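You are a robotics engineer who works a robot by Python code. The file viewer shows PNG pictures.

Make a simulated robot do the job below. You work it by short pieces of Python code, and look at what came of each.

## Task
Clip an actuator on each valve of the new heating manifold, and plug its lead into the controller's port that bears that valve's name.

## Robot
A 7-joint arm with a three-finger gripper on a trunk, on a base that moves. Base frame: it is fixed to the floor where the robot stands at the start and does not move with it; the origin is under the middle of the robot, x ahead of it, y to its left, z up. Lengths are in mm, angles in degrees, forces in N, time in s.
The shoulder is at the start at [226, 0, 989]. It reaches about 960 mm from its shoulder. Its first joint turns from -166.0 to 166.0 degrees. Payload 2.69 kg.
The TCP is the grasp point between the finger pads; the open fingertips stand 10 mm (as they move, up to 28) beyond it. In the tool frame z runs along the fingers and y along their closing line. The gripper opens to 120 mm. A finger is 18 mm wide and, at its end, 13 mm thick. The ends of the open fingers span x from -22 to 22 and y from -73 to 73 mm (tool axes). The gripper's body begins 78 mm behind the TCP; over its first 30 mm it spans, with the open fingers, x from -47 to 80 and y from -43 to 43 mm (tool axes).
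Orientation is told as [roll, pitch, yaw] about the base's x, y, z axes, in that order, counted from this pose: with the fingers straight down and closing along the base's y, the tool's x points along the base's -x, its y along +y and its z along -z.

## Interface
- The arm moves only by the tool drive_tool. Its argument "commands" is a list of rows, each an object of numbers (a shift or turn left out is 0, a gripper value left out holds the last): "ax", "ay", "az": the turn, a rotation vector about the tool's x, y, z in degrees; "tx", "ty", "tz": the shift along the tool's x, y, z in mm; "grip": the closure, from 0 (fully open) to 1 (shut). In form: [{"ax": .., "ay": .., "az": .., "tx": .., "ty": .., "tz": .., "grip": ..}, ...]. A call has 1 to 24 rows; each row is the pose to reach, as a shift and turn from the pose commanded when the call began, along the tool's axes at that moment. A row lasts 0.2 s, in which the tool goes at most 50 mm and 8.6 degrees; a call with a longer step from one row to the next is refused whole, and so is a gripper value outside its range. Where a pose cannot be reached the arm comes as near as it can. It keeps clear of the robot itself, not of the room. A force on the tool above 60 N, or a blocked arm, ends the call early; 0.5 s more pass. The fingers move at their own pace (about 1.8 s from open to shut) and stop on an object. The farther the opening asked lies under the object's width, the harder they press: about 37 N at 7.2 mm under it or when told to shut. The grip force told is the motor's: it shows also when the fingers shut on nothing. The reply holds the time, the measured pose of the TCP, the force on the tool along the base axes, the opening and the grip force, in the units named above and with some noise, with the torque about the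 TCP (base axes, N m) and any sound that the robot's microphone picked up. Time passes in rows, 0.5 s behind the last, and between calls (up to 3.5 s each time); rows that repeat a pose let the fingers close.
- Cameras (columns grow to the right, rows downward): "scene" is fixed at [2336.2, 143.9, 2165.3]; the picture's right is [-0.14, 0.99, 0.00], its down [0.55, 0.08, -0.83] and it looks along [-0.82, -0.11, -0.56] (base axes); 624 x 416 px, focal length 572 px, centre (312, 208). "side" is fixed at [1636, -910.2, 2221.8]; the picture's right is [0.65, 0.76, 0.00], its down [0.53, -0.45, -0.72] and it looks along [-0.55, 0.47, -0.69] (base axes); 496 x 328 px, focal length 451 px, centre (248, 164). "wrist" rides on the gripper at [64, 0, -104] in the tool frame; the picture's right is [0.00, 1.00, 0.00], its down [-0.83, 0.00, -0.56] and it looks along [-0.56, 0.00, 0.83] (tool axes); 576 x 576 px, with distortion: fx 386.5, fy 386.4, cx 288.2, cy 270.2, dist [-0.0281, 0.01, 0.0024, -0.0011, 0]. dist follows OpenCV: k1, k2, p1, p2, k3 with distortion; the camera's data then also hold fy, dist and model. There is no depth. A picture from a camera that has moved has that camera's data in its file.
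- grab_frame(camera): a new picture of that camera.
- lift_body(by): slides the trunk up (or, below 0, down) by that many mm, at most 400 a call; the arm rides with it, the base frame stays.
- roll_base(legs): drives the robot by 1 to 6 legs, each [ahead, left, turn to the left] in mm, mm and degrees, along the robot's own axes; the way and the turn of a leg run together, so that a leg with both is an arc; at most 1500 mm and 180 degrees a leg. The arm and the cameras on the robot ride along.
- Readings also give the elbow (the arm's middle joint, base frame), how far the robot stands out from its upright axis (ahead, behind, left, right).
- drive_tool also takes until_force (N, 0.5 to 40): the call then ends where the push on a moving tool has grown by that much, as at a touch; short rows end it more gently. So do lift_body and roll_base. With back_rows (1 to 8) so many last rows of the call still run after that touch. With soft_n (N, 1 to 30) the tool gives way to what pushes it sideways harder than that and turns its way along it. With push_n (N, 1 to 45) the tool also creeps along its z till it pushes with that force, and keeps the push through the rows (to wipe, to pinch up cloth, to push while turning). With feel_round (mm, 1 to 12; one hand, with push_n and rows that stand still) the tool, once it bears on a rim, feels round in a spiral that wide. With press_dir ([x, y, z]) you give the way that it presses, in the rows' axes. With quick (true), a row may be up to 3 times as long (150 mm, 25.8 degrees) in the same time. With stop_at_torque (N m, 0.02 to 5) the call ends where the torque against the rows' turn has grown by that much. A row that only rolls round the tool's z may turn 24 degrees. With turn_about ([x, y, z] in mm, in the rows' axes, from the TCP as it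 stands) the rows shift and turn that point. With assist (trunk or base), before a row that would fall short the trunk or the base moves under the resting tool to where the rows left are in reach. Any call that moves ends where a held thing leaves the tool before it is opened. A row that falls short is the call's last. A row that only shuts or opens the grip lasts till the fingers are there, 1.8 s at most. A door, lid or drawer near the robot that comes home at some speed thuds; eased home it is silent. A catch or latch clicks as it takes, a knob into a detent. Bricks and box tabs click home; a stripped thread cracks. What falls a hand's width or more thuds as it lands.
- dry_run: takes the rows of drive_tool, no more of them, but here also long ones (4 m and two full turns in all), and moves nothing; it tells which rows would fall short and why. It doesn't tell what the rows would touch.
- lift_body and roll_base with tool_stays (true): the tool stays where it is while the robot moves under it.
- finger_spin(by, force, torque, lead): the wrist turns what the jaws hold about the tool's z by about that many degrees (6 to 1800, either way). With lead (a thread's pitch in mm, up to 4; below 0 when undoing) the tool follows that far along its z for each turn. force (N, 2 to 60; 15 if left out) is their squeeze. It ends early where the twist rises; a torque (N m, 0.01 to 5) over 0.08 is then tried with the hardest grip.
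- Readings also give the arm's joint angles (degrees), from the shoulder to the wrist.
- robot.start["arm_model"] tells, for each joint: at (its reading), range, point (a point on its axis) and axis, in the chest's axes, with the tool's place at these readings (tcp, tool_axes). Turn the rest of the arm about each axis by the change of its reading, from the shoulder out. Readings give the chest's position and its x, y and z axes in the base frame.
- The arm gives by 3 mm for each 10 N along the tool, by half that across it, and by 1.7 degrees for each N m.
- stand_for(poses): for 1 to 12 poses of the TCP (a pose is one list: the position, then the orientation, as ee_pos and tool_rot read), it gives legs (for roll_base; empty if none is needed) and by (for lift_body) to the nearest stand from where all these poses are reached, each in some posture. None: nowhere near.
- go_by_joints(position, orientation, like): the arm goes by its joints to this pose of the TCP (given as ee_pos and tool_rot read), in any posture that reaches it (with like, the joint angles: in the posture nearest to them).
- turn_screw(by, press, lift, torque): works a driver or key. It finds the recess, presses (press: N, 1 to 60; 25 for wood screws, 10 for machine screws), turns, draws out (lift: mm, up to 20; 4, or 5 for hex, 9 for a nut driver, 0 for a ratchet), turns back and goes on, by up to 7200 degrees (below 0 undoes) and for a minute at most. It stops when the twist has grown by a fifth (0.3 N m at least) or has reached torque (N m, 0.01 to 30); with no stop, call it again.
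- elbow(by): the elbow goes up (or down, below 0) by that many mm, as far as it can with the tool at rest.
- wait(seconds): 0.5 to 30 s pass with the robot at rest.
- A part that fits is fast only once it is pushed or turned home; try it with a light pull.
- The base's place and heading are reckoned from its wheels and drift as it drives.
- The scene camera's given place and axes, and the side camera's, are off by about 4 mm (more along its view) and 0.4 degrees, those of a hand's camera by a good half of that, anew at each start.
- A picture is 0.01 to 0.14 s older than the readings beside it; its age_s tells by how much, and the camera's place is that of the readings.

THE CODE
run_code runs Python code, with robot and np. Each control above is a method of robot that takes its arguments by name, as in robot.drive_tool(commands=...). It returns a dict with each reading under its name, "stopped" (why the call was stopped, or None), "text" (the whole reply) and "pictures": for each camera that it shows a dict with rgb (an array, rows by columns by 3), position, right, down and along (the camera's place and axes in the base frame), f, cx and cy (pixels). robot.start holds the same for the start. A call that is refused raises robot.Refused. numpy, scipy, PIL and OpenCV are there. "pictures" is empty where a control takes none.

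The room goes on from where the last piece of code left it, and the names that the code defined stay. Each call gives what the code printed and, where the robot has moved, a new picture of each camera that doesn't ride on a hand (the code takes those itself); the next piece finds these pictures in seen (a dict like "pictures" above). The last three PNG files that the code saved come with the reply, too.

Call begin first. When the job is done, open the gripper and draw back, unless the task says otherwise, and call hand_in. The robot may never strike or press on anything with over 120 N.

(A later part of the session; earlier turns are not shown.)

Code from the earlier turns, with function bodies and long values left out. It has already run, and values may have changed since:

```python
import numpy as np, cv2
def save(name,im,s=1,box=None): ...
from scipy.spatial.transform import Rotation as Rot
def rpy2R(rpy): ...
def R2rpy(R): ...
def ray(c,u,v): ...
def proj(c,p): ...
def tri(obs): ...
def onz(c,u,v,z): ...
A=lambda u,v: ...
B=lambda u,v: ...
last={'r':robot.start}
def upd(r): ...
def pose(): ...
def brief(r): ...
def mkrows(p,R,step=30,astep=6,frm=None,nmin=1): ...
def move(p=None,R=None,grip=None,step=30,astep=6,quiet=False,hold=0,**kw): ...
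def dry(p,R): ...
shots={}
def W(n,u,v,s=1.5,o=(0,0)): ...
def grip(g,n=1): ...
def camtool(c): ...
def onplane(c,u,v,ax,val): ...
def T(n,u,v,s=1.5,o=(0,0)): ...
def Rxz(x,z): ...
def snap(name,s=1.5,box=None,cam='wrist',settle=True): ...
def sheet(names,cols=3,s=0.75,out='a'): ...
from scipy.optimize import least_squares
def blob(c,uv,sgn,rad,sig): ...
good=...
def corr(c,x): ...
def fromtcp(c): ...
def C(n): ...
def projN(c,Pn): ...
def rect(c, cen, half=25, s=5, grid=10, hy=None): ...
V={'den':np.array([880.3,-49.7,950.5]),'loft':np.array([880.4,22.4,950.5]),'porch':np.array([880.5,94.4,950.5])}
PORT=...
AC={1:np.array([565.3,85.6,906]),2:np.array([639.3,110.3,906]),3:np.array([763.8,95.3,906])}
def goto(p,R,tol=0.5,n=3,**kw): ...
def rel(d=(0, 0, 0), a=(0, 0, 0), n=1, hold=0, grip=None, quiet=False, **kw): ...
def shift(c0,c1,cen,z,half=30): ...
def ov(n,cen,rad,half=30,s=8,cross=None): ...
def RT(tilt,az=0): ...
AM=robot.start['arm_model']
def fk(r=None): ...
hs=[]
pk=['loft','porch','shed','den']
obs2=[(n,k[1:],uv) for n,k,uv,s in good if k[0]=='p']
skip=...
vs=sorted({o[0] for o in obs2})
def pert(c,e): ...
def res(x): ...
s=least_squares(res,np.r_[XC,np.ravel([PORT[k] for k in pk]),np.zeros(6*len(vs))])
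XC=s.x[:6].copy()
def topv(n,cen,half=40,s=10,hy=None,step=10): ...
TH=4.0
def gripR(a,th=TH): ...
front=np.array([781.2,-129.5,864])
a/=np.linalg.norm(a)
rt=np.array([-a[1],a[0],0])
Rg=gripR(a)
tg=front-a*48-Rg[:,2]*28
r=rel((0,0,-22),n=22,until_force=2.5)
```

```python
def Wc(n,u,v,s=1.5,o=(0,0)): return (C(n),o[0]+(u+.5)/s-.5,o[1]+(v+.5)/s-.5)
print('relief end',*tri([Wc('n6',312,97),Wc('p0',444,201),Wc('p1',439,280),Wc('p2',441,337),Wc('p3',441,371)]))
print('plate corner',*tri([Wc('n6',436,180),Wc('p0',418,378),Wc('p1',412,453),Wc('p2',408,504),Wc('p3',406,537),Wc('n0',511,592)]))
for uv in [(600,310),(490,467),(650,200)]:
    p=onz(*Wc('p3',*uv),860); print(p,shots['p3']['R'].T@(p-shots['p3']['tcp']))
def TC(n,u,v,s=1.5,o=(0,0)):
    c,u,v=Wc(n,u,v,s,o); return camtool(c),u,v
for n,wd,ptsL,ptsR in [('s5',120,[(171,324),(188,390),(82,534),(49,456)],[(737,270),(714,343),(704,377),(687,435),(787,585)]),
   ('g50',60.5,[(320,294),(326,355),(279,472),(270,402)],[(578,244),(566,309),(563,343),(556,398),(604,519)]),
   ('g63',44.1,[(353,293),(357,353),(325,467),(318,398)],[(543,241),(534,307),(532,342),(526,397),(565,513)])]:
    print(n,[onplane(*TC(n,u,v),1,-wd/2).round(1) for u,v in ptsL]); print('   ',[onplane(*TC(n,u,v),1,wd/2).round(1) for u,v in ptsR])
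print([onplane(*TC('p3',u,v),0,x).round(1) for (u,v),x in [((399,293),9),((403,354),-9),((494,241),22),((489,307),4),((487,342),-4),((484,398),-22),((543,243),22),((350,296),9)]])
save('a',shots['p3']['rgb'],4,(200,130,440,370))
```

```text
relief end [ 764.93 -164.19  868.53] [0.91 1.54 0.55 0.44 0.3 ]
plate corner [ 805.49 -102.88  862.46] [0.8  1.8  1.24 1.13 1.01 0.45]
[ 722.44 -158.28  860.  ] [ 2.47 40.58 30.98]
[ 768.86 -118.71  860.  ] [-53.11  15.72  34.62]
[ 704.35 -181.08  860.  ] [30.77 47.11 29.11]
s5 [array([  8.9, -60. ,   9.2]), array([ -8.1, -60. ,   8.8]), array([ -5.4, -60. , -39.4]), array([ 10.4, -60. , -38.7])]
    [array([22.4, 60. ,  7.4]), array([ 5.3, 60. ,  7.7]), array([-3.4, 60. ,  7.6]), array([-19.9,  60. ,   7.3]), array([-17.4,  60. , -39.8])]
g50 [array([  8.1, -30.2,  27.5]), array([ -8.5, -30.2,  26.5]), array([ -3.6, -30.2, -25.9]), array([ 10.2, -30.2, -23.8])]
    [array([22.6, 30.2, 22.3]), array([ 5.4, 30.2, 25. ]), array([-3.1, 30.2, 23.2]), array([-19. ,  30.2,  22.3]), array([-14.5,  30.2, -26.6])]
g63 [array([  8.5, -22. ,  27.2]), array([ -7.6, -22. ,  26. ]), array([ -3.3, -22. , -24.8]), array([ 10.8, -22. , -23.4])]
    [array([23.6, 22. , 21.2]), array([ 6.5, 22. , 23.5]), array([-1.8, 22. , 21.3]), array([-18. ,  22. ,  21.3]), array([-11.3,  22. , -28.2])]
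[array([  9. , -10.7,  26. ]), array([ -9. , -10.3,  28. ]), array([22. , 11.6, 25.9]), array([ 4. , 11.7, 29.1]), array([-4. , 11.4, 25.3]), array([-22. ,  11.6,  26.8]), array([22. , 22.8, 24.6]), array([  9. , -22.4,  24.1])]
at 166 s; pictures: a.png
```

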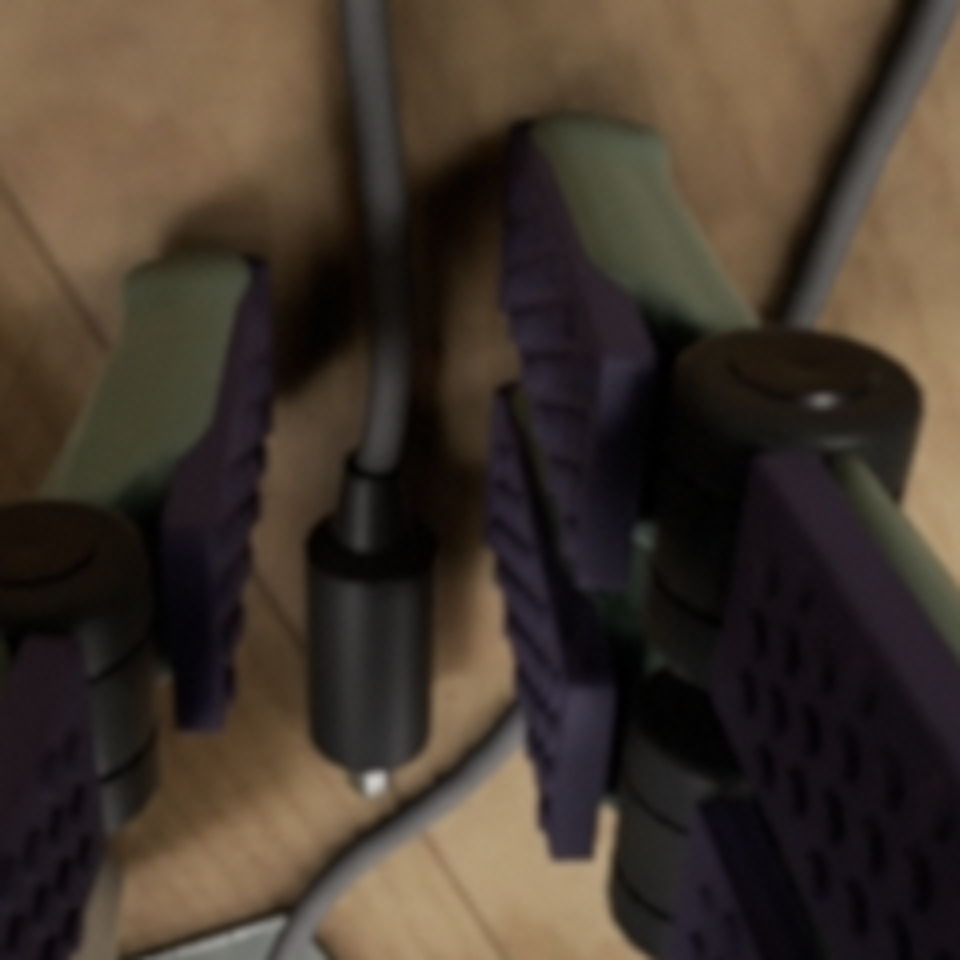

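```python
def gw(w): return float(np.clip(1-(w+0.4)/120.4,0,1))
rel((0,0,0.5),n=1)
rel(rt*12,n=4,hold=2,grip=gw(45))
rel(a*24,n=6,hold=1,until_force=4)
rel(-rt*12,n=4,hold=3,grip=gw(21))
c=snap('p4')
def toolview(n,z,x=(-50,40),y=(-30,30),s=10):
    c=camtool(C(n)); xs=x[1]-(np.arange(int((x[1]-x[0])*s))+.5)/s; ys=y[0]+(np.arange(int((y[1]-y[0])*s))+.5)/s
    X,Y=np.meshgrid(xs,ys,indexing='ij'); Z=z(X) if callable(z) else np.full(X.shape,z)
    uv=projN(c,np.c_[X.ravel(),Y.ravel(),Z.ravel()]).reshape(*X.shape,2).astype(np.float32)
    t=cv2.remap(c['rgb'],uv[...,0],uv[...,1],cv2.INTER_CUBIC); t=(255*(t/255.)**0.65).astype(np.uint8)
    for X_ in range(int(np.ceil(x[0]/5)*5),x[1],5):
        for Y_ in range(int(np.ceil(y[0]/5)*5),y[1],5): cv2.circle(t,(int((Y_-y[0])*s),int((x[1]-X_)*s)),1,(255,0,0) if Y_ else (0,255,0),-1)
        cv2.putText(t,'%d'%X_,(0,int((x[1]-X_)*s)+4),0,.4,(255,255,0),1)
    return t
zp=lambda X: 24.0-X*np.tan(np.radians(TH))
save('a',toolview('p4',zp))
```

```text
t 165.8 pos [759.3, -175.4, 891.0] rot [0.1, -3.8, 64.5] F [-0.2, 0.1, 0.7] M [-0.04, -0.02, -0.03] w 21.2 ff 0.0 stop None
    joints allow a turn about the tool's z of: [170.0, -130.0]
t 167.1 pos [749.6, -169.8, 889.4] rot [0.1, -3.8, 64.5] F [0.6, 0.2, 0.4] M [0.01, -0.05, -0.02] w 45.2 ff 0.0 stop None
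    mean force: [0.44, 0.04, 0.11] | joints allow a turn about the tool's z of: [160.0, -140.0]
t 168.7 pos [759.4, -147.7, 890.4] rot [0.2, -3.7, 64.5] F [0.1, -0.4, 0.9] M [0.03, -0.02, 0.01] w 45.2 ff 0.0 stop None
    joints allow a turn about the tool's z of: [170.0, -140.0]
t 170.2 pos [768.8, -153.8, 889.1] rot [0.2, -3.7, 64.5] F [-0.6, 0.3, -0.8] M [0.0, 0.02, 0.0] w 21.2 ff 0.1 stop None
    mean force: [-0.01, -0.11, 0.07] | joints allow a turn about the tool's z of: [190.0, -140.0]
at 171 s; pictures: scene, side, p4.png, a.png
```

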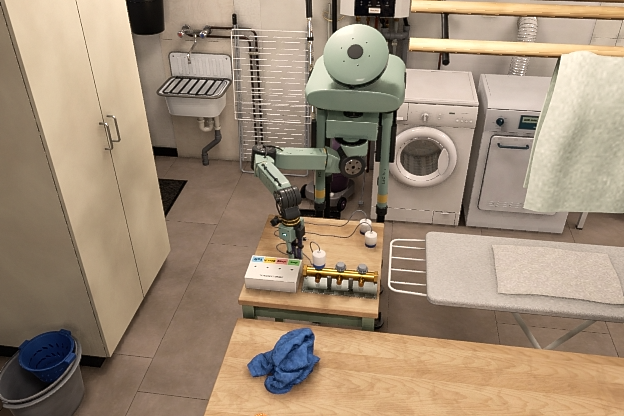

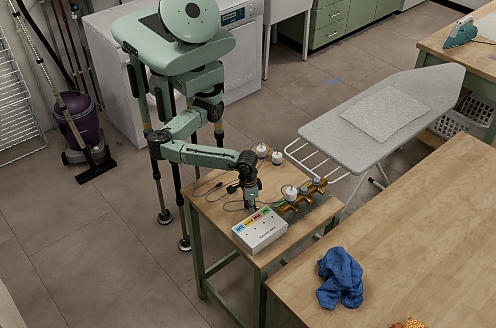

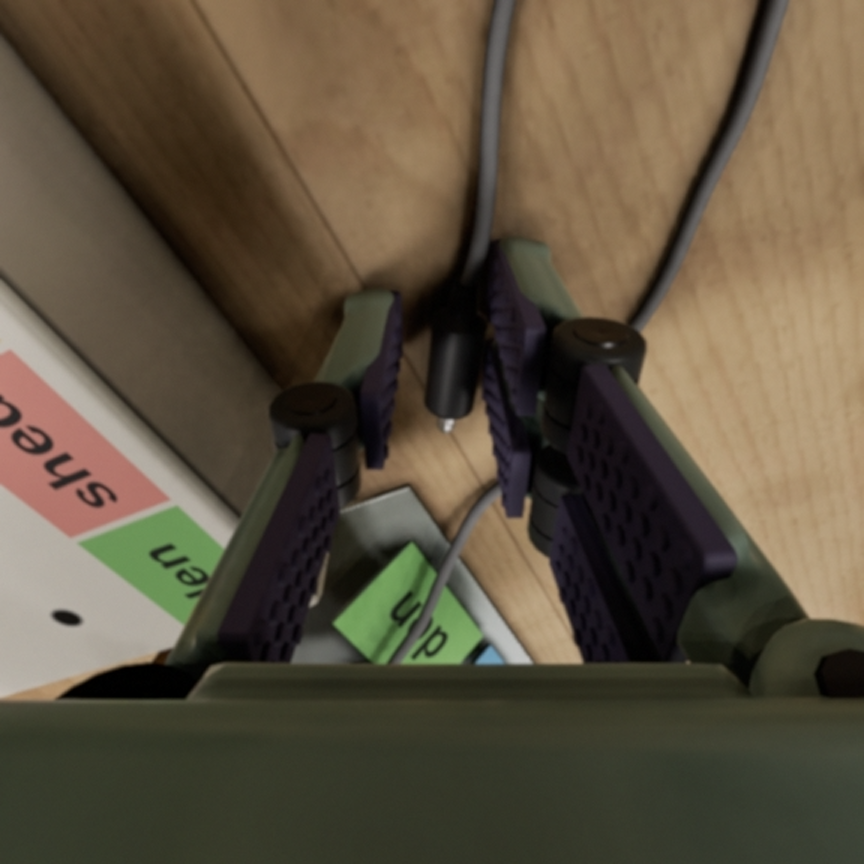

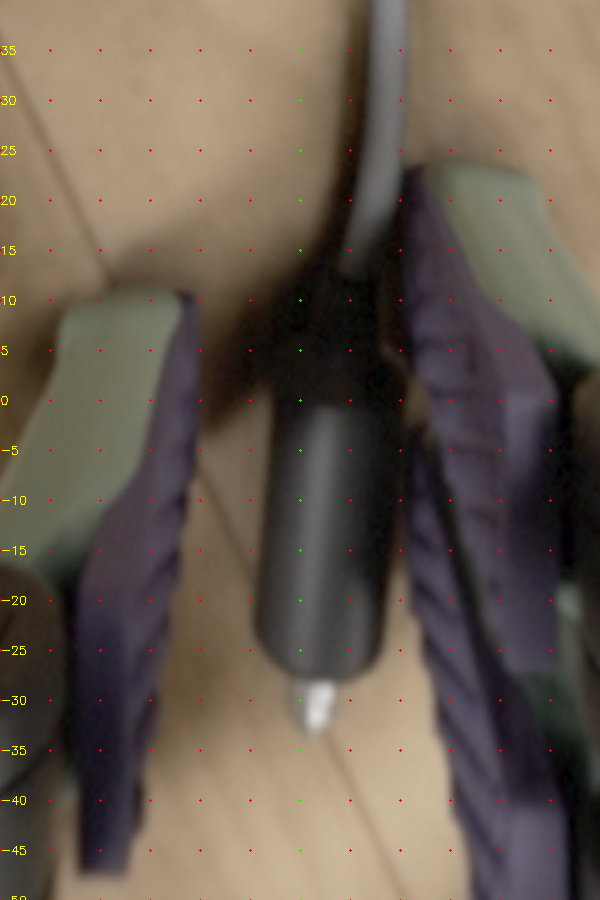

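```python
rel(rt*2.5,n=1,hold=1)
grip(gw(15),2)
grip(1.0,3)
snap('p5',0)
rel((0,0,30),n=4,hold=1)
snap('p6')
save('a',np.hstack([toolview('p5',zp),toolview('p6',zp)]))
```

```text
t 171.2 pos [768.7, -151.6, 890.8] rot [0.1, -3.7, 64.5] F [0.1, -0.3, -0.1] M [0.02, -0.01, -0.01] w 21.2 ff 0.0 stop None
    joints allow a turn about the tool's z of: [190.0, -140.0]
t 172.0 pos [768.7, -151.6, 890.8] rot [0.2, -3.7, 64.5] F [0.6, 0.1, 0.3] M [0.02, -0.03, 0.01] w 15.2 ff 0.0 stop None
    mean force: [0.06, -0.2, 0.18] | joints allow a turn about the tool's z of: [190.0, -140.0]
t 173.2 pos [768.7, -151.6, 890.8] rot [0.2, -3.7, 64.5] F [-1.3, 0.5, -0.7] M [0.01, 0.0, -0.03] w 14.0 ff 37.1 stop None
    mean force: [-0.12, 0.08, -0.12] | joints allow a turn about the tool's z of: [190.0, -140.0]
t 174.9 pos [767.0, -152.4, 920.3] rot [0.1, -3.8, 64.6] F [0.1, 0.8, 0.1] M [0.0, -0.01, 0.01] w 14.0 ff 37.2 stop None
    joints allow a turn about the tool's z of: [150.0, -140.0]
at 175 s; pictures: scene, side, p6.png, a.png
```

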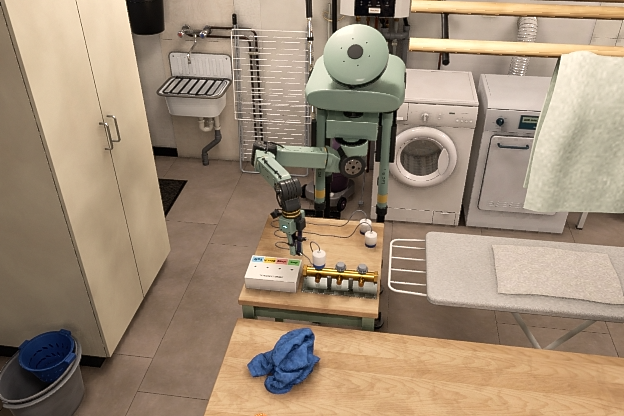

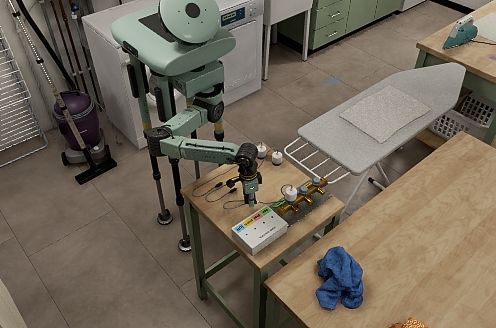

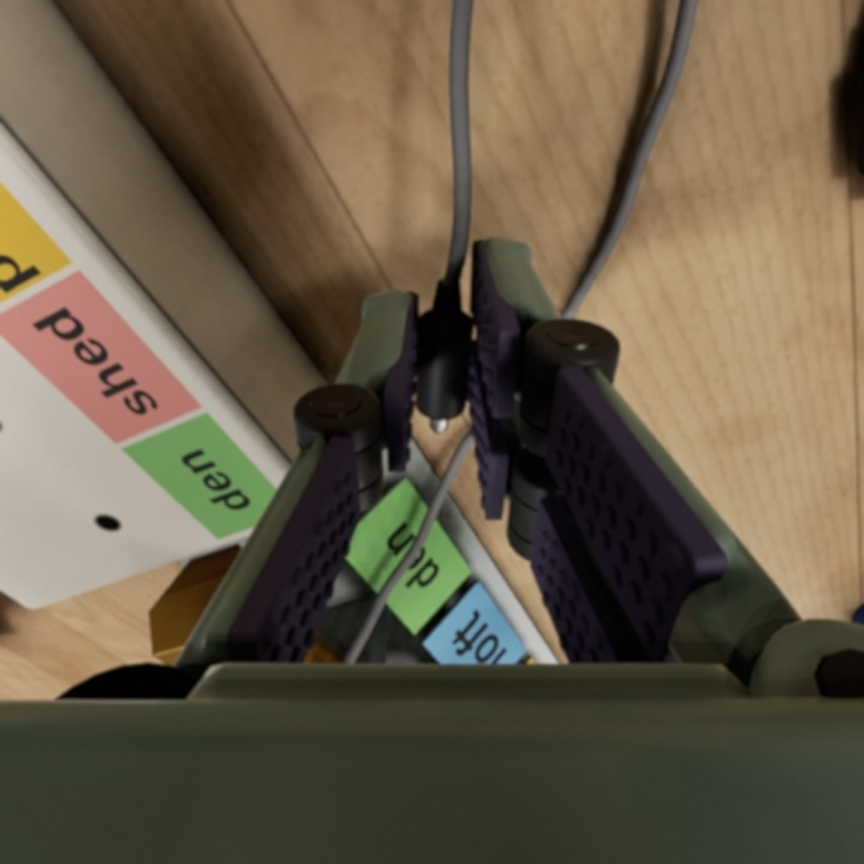

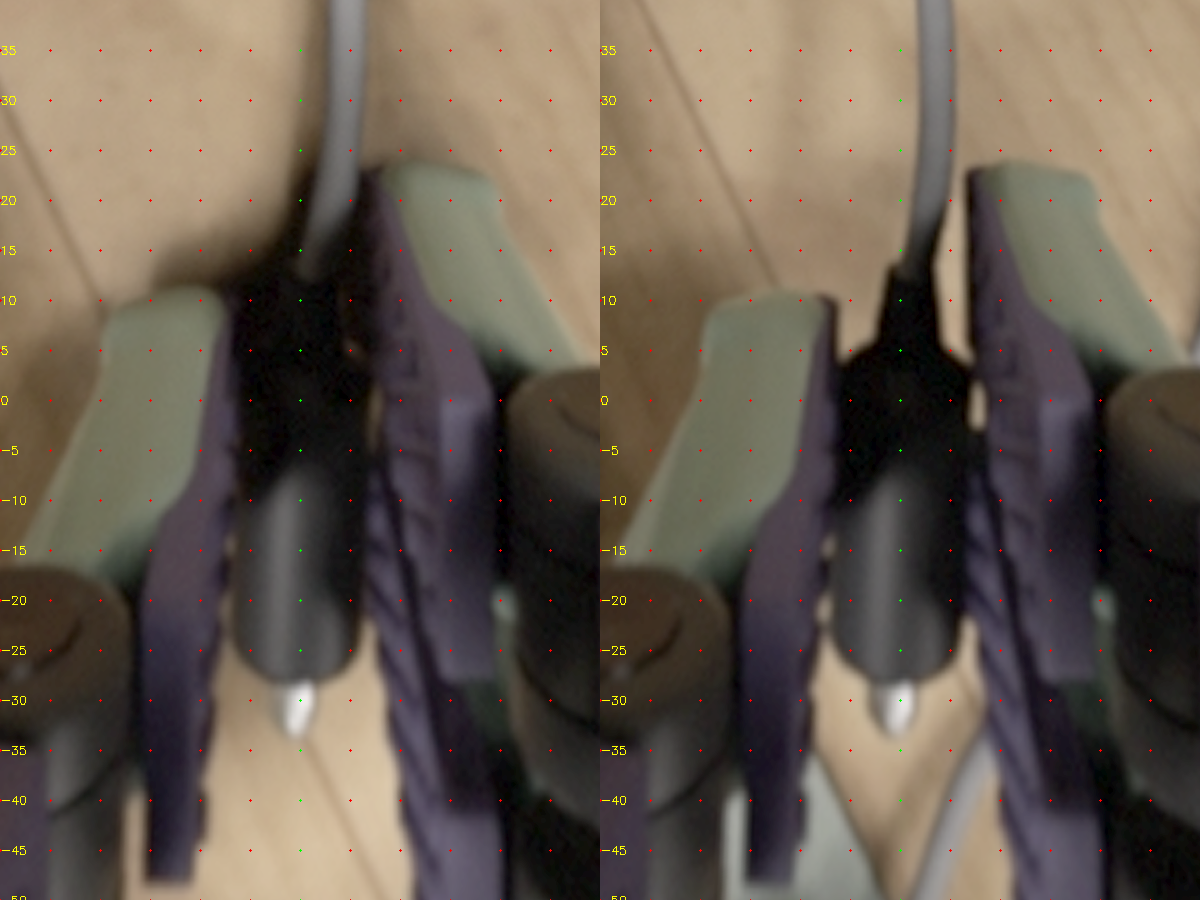

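```python
move([750,-190,1010],Rg,step=20,quiet=True)
r=move([780,-200,1020],RT(TH),astep=5,hold=2); print(r['joint angles'],fk()[[3,5],2])
snap('p7')
def fixed(out='a'):
    a=robot.grab_frame(camera='scene')['pictures']['scene']['rgb'][170:320,230:400]
    b=robot.grab_frame(camera='side')['pictures']['side']['rgb'][120:270,175:345]
    save(out,np.hstack([a,b]),4.5)
fixed()
```

```text
t 183.5 pos [781.1, -199.0, 1019.5] rot [0.6, 85.7, -179.8] F [0.5, 1.0, -0.5] M [-0.04, -0.02, 0.02] w 14.0 ff 36.9 stop None
    mean force: [0.25, -0.11, 0.15] | joints allow a turn about the tool's z of: [360.0, -70.0]
[108.7, 90.6, -86.3, 139.5, 14.3, -31.7, -100.5] [1022.77 1036.99]
at 184 s; pictures: scene, side, p7.png, a.png
```

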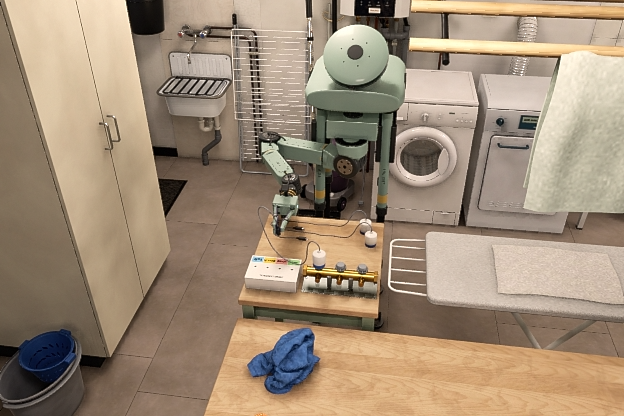

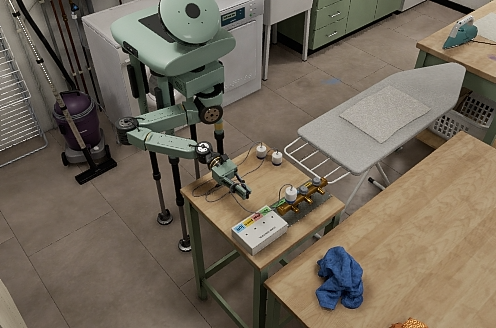

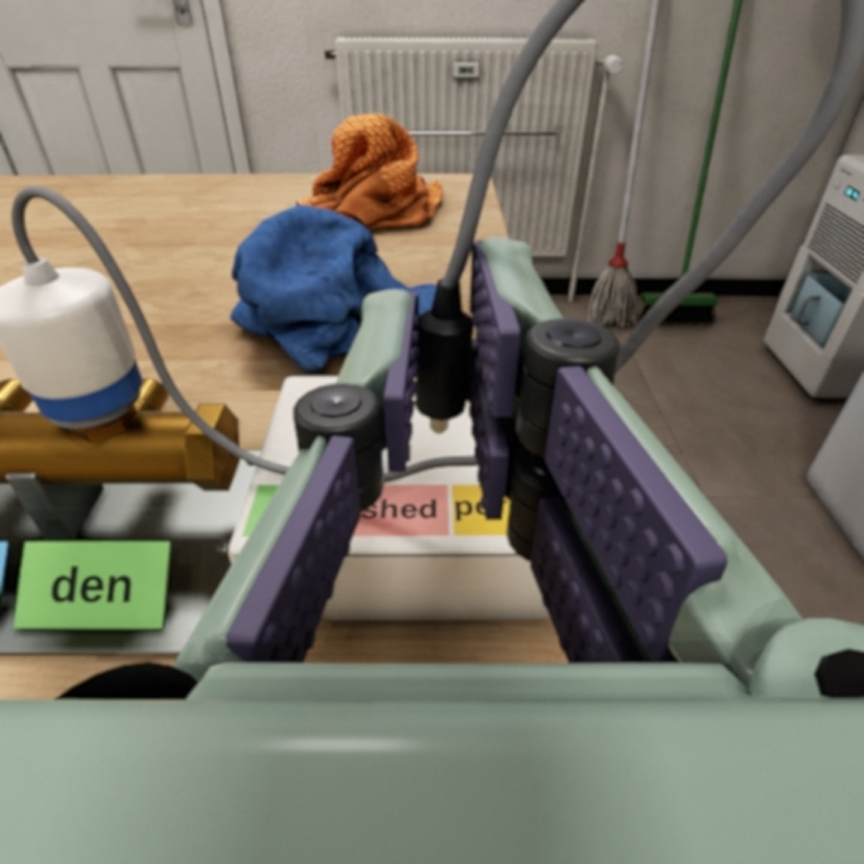

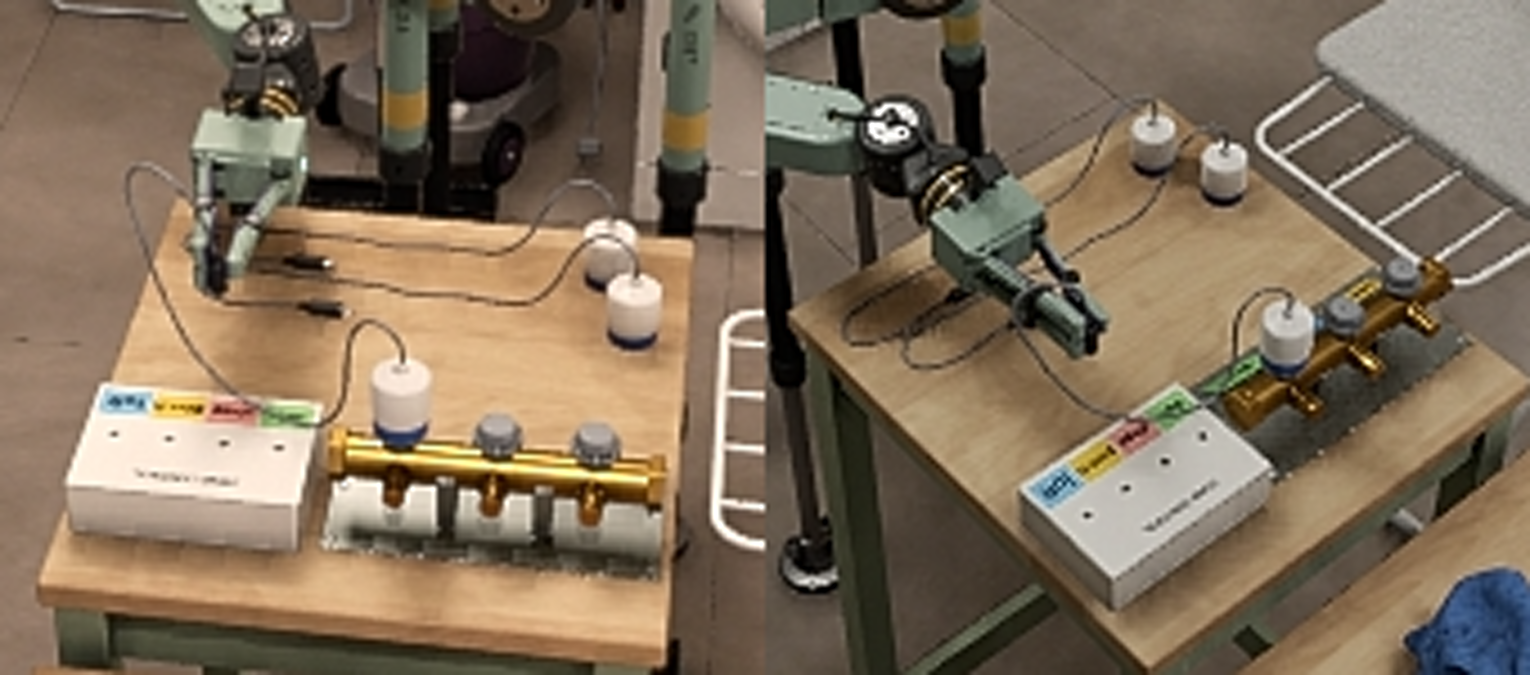

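```python
print(robot.dry_run(commands=[{'az':15.0*(i+1)} for i in range(24)])['text'])
# own kinematics, to see which postures there are
def FK(q,r=None):
    r=r or last['r']; q=np.array(q)-AM['at']; Rr=np.eye(3);t=np.zeros(3);out=[]
    for i in range(7):
        p=np.array(AM['point'][i]);a=np.array(AM['axis'][i]);a=a/np.linalg.norm(a); out.append(Rr@p+t)
        Q=Rot.from_rotvec(a*q[i],degrees=True).as_matrix(); t=t+Rr@(p-Q@p); Rr=Rr@Q
    out.append(Rr@np.array(AM['tcp'])+t); Cx=np.array(r['chest axes']).T
    return np.array([Cx@o+r['chest position'] for o in out]),Cx@Rr@np.array(AM['tool_axes']).T
lo,hi=np.array(AM['range']).T
def IK(p,R,q0,ez=None):
    def f(q):
        o,Q=FK(q); e=[o[-1]-p,Rot.from_matrix(R.T@Q).as_rotvec(degrees=True)*5,(q-q0)*0.002]
        if ez is not None: e.append([(o[3,2]-ez)*.05])
        return np.concatenate(e)
    s=least_squares(f,np.clip(q0,lo+.1,hi-.1),bounds=(lo,hi)); return s.x,np.linalg.norm(s.fun[:6]),FK(s.x)[0][3]
for y in (-141.6,-225.5,-267.4):
    for ez in (1000,1050,1100,1150):
        print(y,ez,*IK(np.array([856,y,936]),RT(4),np.array([95,100,-80,130,150,35,120.]),ez))
```

```text
every row is in reach
-141.6 1000 [  87.63   98.07 -105.38  132.15  164.     45.03  110.01] 0.8921073854369588 [ 349.38 -355.61 1057.91]
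-141.6 1050 [  87.44   98.79 -105.6   132.18  164.     45.23  110.74] 0.1897801245000295 [ 350.53 -354.93 1062.25]
-141.6 1100 [  85.4   105.21 -108.96  132.19  160.93   47.25  119.55] 4.235414761548973e-05 [ 361.97 -346.18 1099.99]
-141.6 1150 [  81.67  114.05 -114.45  132.19  157.39   50.64  131.34] 7.583680614484102e-05 [ 380.89 -326.11 1149.98]
-225.5 1000 [  96.74   91.62 -101.43  124.58  164.     28.59  104.37] 0.1861397359966382 [ 292.72 -361.18 1019.8 ]
-225.5 1050 [  95.58   96.7  -104.22  124.59  158.13   30.28  114.29] 2.2692491727179698e-05 [ 299.79 -359.73 1050.  ]
-225.5 1100 [  92.95  105.25 -109.43  124.59  150.04   34.21  129.38] 5.1411420299051584e-05 [ 315.82 -351.22 1099.99]
-225.5 1150 [  89.    114.17 -115.85  124.59  144.25   39.48  142.93] 0.000103455308267666 [ 338.19 -333.71 1149.98]
-267.4 1000 [ 99.42  89.54 -99.87 119.73 164.    21.03 102.92] 0.061310795463293176 [ 276.   -360.32 1007.71]
-267.4 1050 [  97.89   96.69 -104.2   119.74  151.81   23.81  120.69] 2.3221845436968426e-05 [ 285.25 -359.4  1050.  ]
-267.4 1100 [  95.21  105.3  -109.95  119.74  141.74   28.79  137.72] 0.00010285387325181786 [ 301.85 -351.54 1099.98]
-267.4 1150 [  91.07  114.27 -117.05  119.74  135.64   35.29  151.59] 0.0001479711857503531 [ 325.81 -334.86 1149.97]
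at 184 s; pictures: scene, side
```

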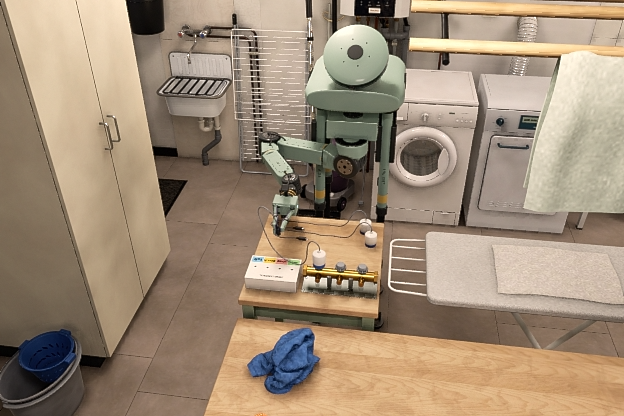

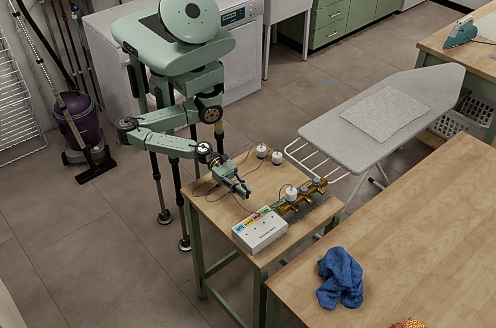

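```python
move([790,-250,1050],RT(TH),quiet=True)
def roll(deg,n):
    r=upd(robot.drive_tool(commands=[{'az':deg*(i+1)/n} for i in range(n)])); brief(r); print(r['joint angles'],fk()[[3,5]]); return r
roll(120,12); snap('q1',0)
roll(120,12); snap('q2',0)
sheet(['q1','q2'],2,1.0,'b'); fixed()
```

```text
t 187.9 pos [789.2, -248.9, 1049.4] rot [-85.6, -30.3, 88.4] F [0.0, -0.4, 0.1] M [0.0, 0.0, 0.01] w 14.0 ff 37.0 stop None
    joints allow a turn about the tool's z of: [240.0, -200.0]
[102.2, 62.0, -66.3, 131.3, 51.8, -43.2, -35.6] [[ 262.8  -323.06  861.73]
 [ 553.43 -252.11 1065.07]]
t 191.3 pos [789.7, -249.6, 1050.3] rot [85.6, -29.8, -87.5] F [-0.4, 0.9, -0.5] M [-0.01, -0.01, 0.01] w 14.0 ff 37.1 stop None
    joints allow a turn about the tool's z of: [120.0, -320.0]
[81.6, 40.1, -40.9, 131.4, 51.2, -64.6, 64.0] [[ 359.57 -245.3   760.22]
 [ 554.45 -250.36 1064.91]]
at 192 s; pictures: scene, side, b.png, a.png
```

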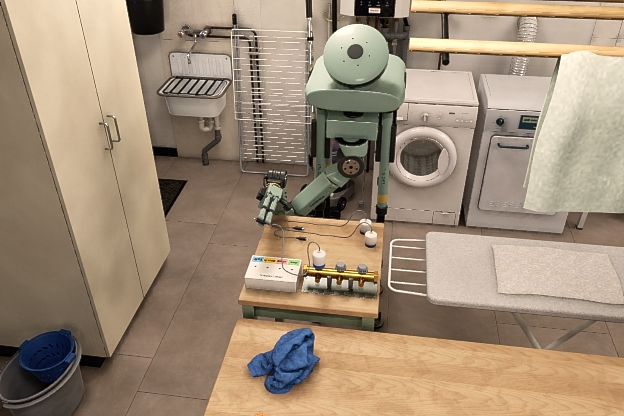

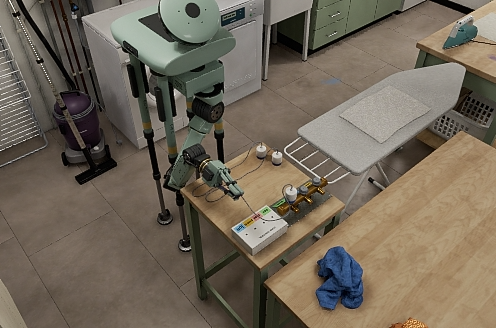

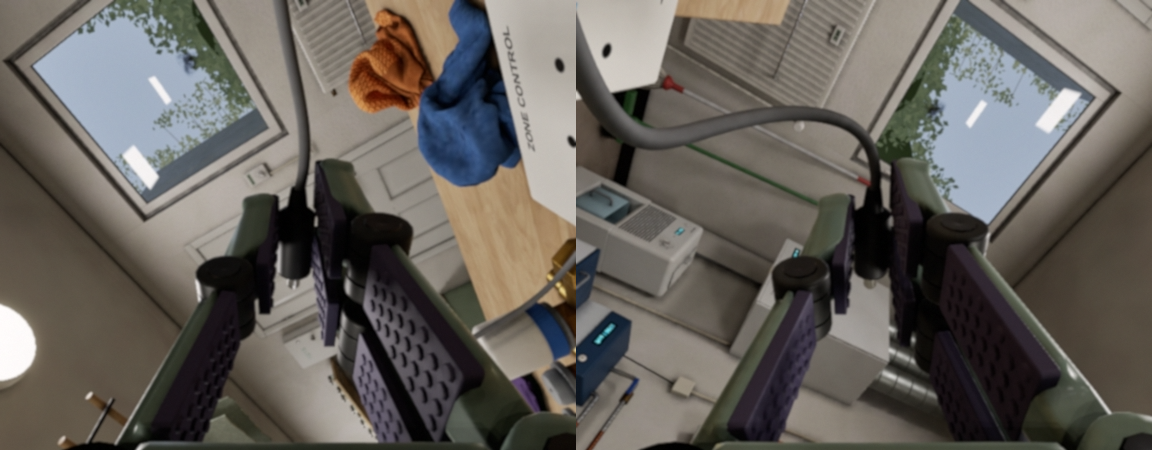

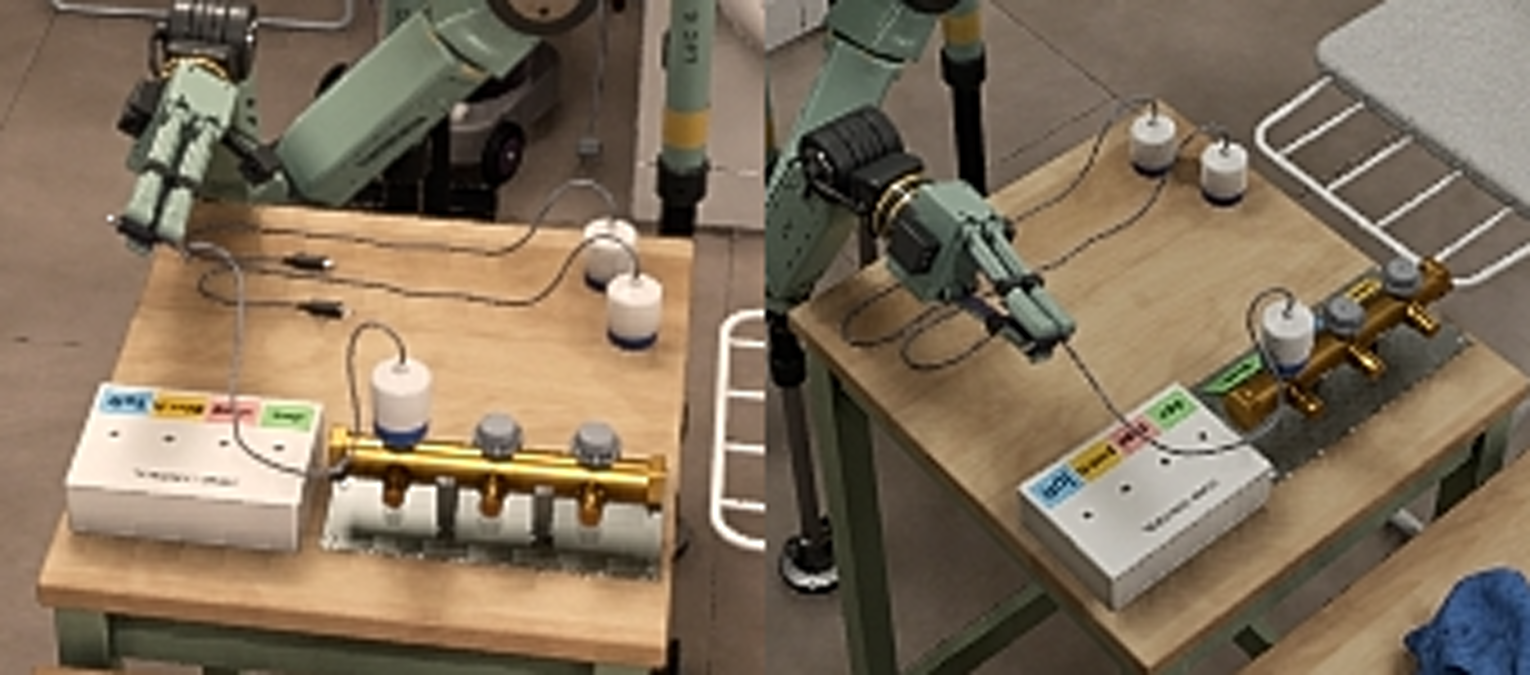

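```python
r=upd(robot.elbow(by=300)); brief(r); print(r['joint angles'],fk()[[3,5]])
q0=np.array(r['joint angles'])
pT=np.array([790,-250,1050.]); qT,e,el=IK(pT,RT(TH),np.array([100,105,-100,130,150,35,120.]),1130); print(qT,e,el)
for t in np.linspace(0,1,9):
    o,Q=FK(q0+(qT-q0)*t); print(round(t,2),'tcp',o[-1],'elbow',o[3],'wrist',o[5],'x',Q[:,0],'z',Q[:,2])
```

```text
t 194.3 pos [789.2, -251.2, 1051.1] rot [85.6, -29.8, -87.4] F [-0.1, -0.6, 0.2] M [0.0, -0.01, 0.01] w 14.0 ff 37.6 stop None
[110.9, 96.2, -84.1, 131.3, 20.2, -20.8, 139.1] [[ 205.87 -346.01 1059.87]
 [ 554.91 -251.36 1067.13]]
[111.43 112.33 -91.41 131.45 164.    20.72 125.25] 0.1697549344330171 [ 211.67 -322.69 1153.35]
0.0 tcp [ 789.78 -250.03 1051.44] elbow [ 205.87 -346.01 1059.87] wrist [ 554.91 -251.36 1067.13] x [-0.04  0.87 -0.5 ] z [ 1.    0.01 -0.07]
0.12 tcp [ 786.29 -223.48 1029.82] elbow [ 206.1  -344.39 1071.87] wrist [ 555.45 -250.7  1066.99] x [-0.15  0.95 -0.26] z [ 0.98  0.12 -0.16]
0.25 tcp [ 780.95 -198.51 1021.38] elbow [ 206.48 -342.4  1083.8 ] wrist [ 555.84 -250.19 1066.82] x [-0.22  0.98  0.01] z [ 0.96  0.22 -0.19]
0.38 tcp [ 776.82 -179.86 1024.32] elbow [ 206.99 -340.03 1095.66] wrist [ 556.08 -249.82 1066.65] x [-0.24  0.93  0.28] z [ 0.94  0.3  -0.18]
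0.5 tcp [ 775.88 -171.23 1034.75] elbow [ 207.65 -337.29 1107.43] wrist [ 556.18 -249.6  1066.49] x [-0.22  0.82  0.53] z [ 0.93  0.33 -0.14]
0.62 tcp [ 778.56 -174.74 1047.55] elbow [ 208.44 -334.18 1119.09] wrist [ 556.14 -249.52 1066.34] x [-0.16  0.66  0.73] z [ 0.94  0.32 -0.08]
0.75 tcp [ 783.66 -190.58 1057.26] elbow [ 209.38 -330.71 1130.64] wrist [ 555.95 -249.58 1066.24] x [-0.08  0.46  0.88] z [ 0.97  0.25 -0.04]
0.88 tcp [ 788.61 -216.9  1059.12] elbow [ 210.46 -326.88 1142.07] wrist [ 555.62 -249.78 1066.18] x [-0.    0.24  0.97] z [ 0.99  0.14 -0.03]
1.0 tcp [ 789.99 -250.04 1049.94] elbow [ 211.67 -322.69 1153.35] wrist [ 555.15 -250.1  1066.19] x [ 0.07 -0.    1.  ] z [ 1.    0.   -0.07]
at 194 s; pictures: scene, side
```

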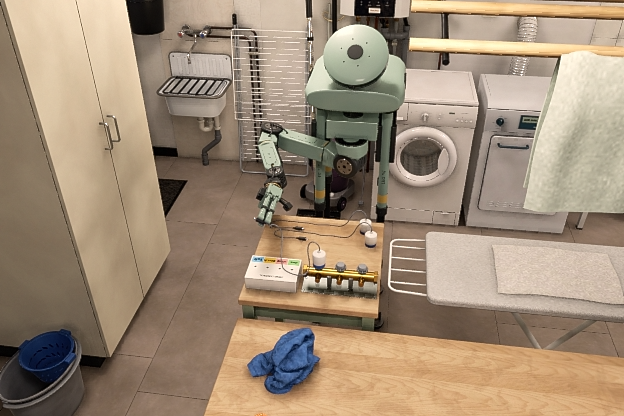

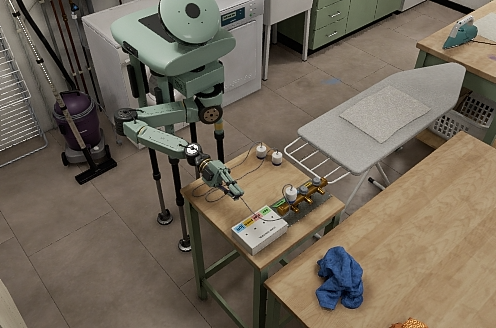

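```python
pT=np.array([815,-250,1010.]); qT,e,el=IK(pT,RT(TH),np.array([100,105,-100,130,150,35,120.]),1150); print(qT,e,el)
print([FK(q0+(qT-q0)*t)[0][-1].round() for t in np.linspace(0,1,6)])
r=upd(robot.go_by_joints(position=pT.tolist(),orientation=R2rpy(RT(TH)).tolist(),like=qT.tolist())); brief(r); print(r['joint angles'],fk()[[3,5]])
snap('q3'); fixed()
```

```text
[104.52 112.57 -99.84 128.7  153.26  25.88 133.61] 3.778431043707847e-05 [ 250.35 -332.3  1149.99]
[array([ 790., -250., 1051.]), array([ 789., -202., 1013.]), array([ 786., -168., 1007.]), array([ 793., -163., 1018.]), array([ 806., -193., 1025.]), array([ 815., -250., 1010.])]
t 198.6 pos [815.8, -251.0, 1010.6] rot [2.5, 86.1, -177.8] F [-0.5, -0.6, -0.7] M [0.0, 0.01, -0.01] w 14.0 ff 37.0 stop None
[104.4, 111.7, -99.8, 128.8, 154.4, 26.2, 131.6] [[ 249.98 -334.61 1146.61]
 [ 579.94 -249.17 1025.49]]
at 199 s; pictures: scene, side, q3.png, a.png
```

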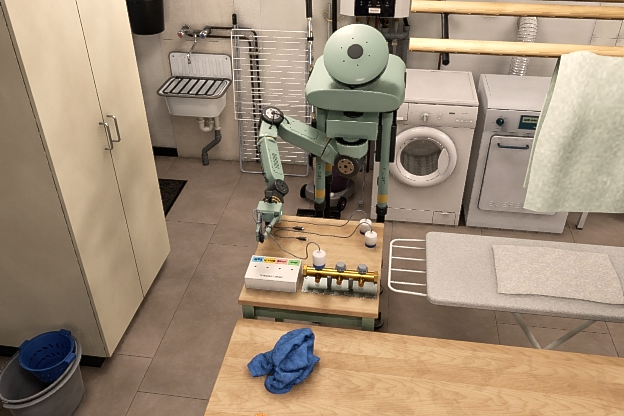

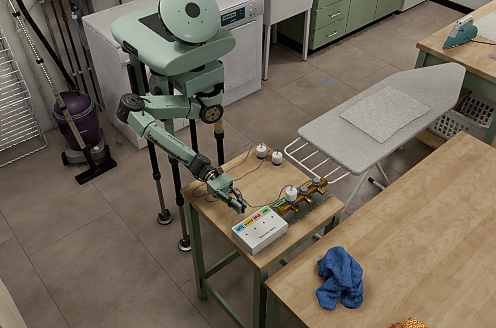

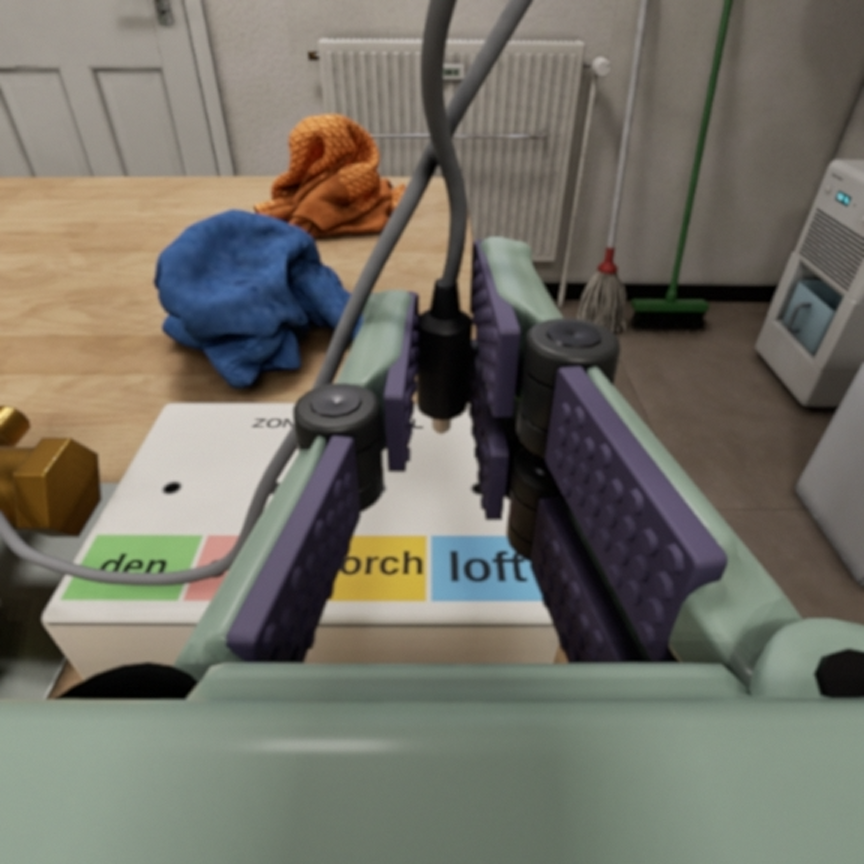

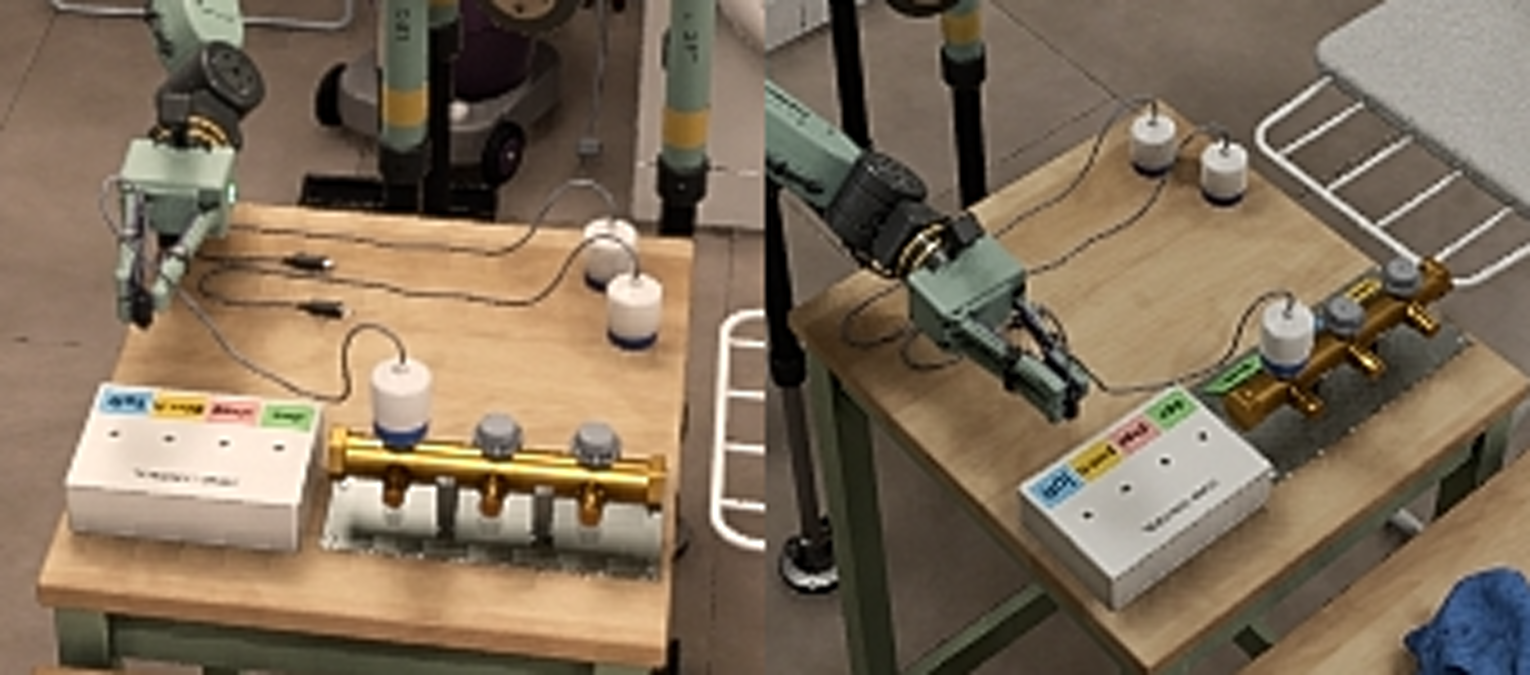

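```python
tipT=np.array([-33.5,-0.6,25.9])
def over(port,h,R): return PORT[port]+[0,0,h]-R@tipT
Ri=RT(TH)
r=move([850,-240,990],Ri,step=15,quiet=True); print(r['joint angles'],fk()[[3,5]])
r=move(over('den',30,Ri),Ri,step=12,hold=2); print(r['joint angles'],fk()[[3,5]])
snap('q4'); fixed()
```

```text
[97.0, 110.2, -103.4, 125.0, 154.5, 28.9, 131.0] [[ 292.49 -341.86 1135.08]
 [ 614.04 -239.04 1005.18]]
t 202.3 pos [855.6, -153.6, 977.9] rot [-3.0, 86.1, 176.9] F [0.1, -0.7, 0.6] M [0.0, 0.0, 0.01] w 14.0 ff 37.0 stop None
    out of reach, approached as far as the arm can: row 9 (row 9: the arm would meet the robot's body; short by 11.0 mm and 0.0 degrees) | joints allow a turn about the tool's z of: [50.0, 0.0]
[87.5, 113.5, -105.6, 132.4, 164.1, 44.3, 125.5] [[ 347.85 -331.18 1151.5 ]
 [ 619.34 -151.7   993.65]]
at 203 s; pictures: scene, side, q4.png, a.png
```

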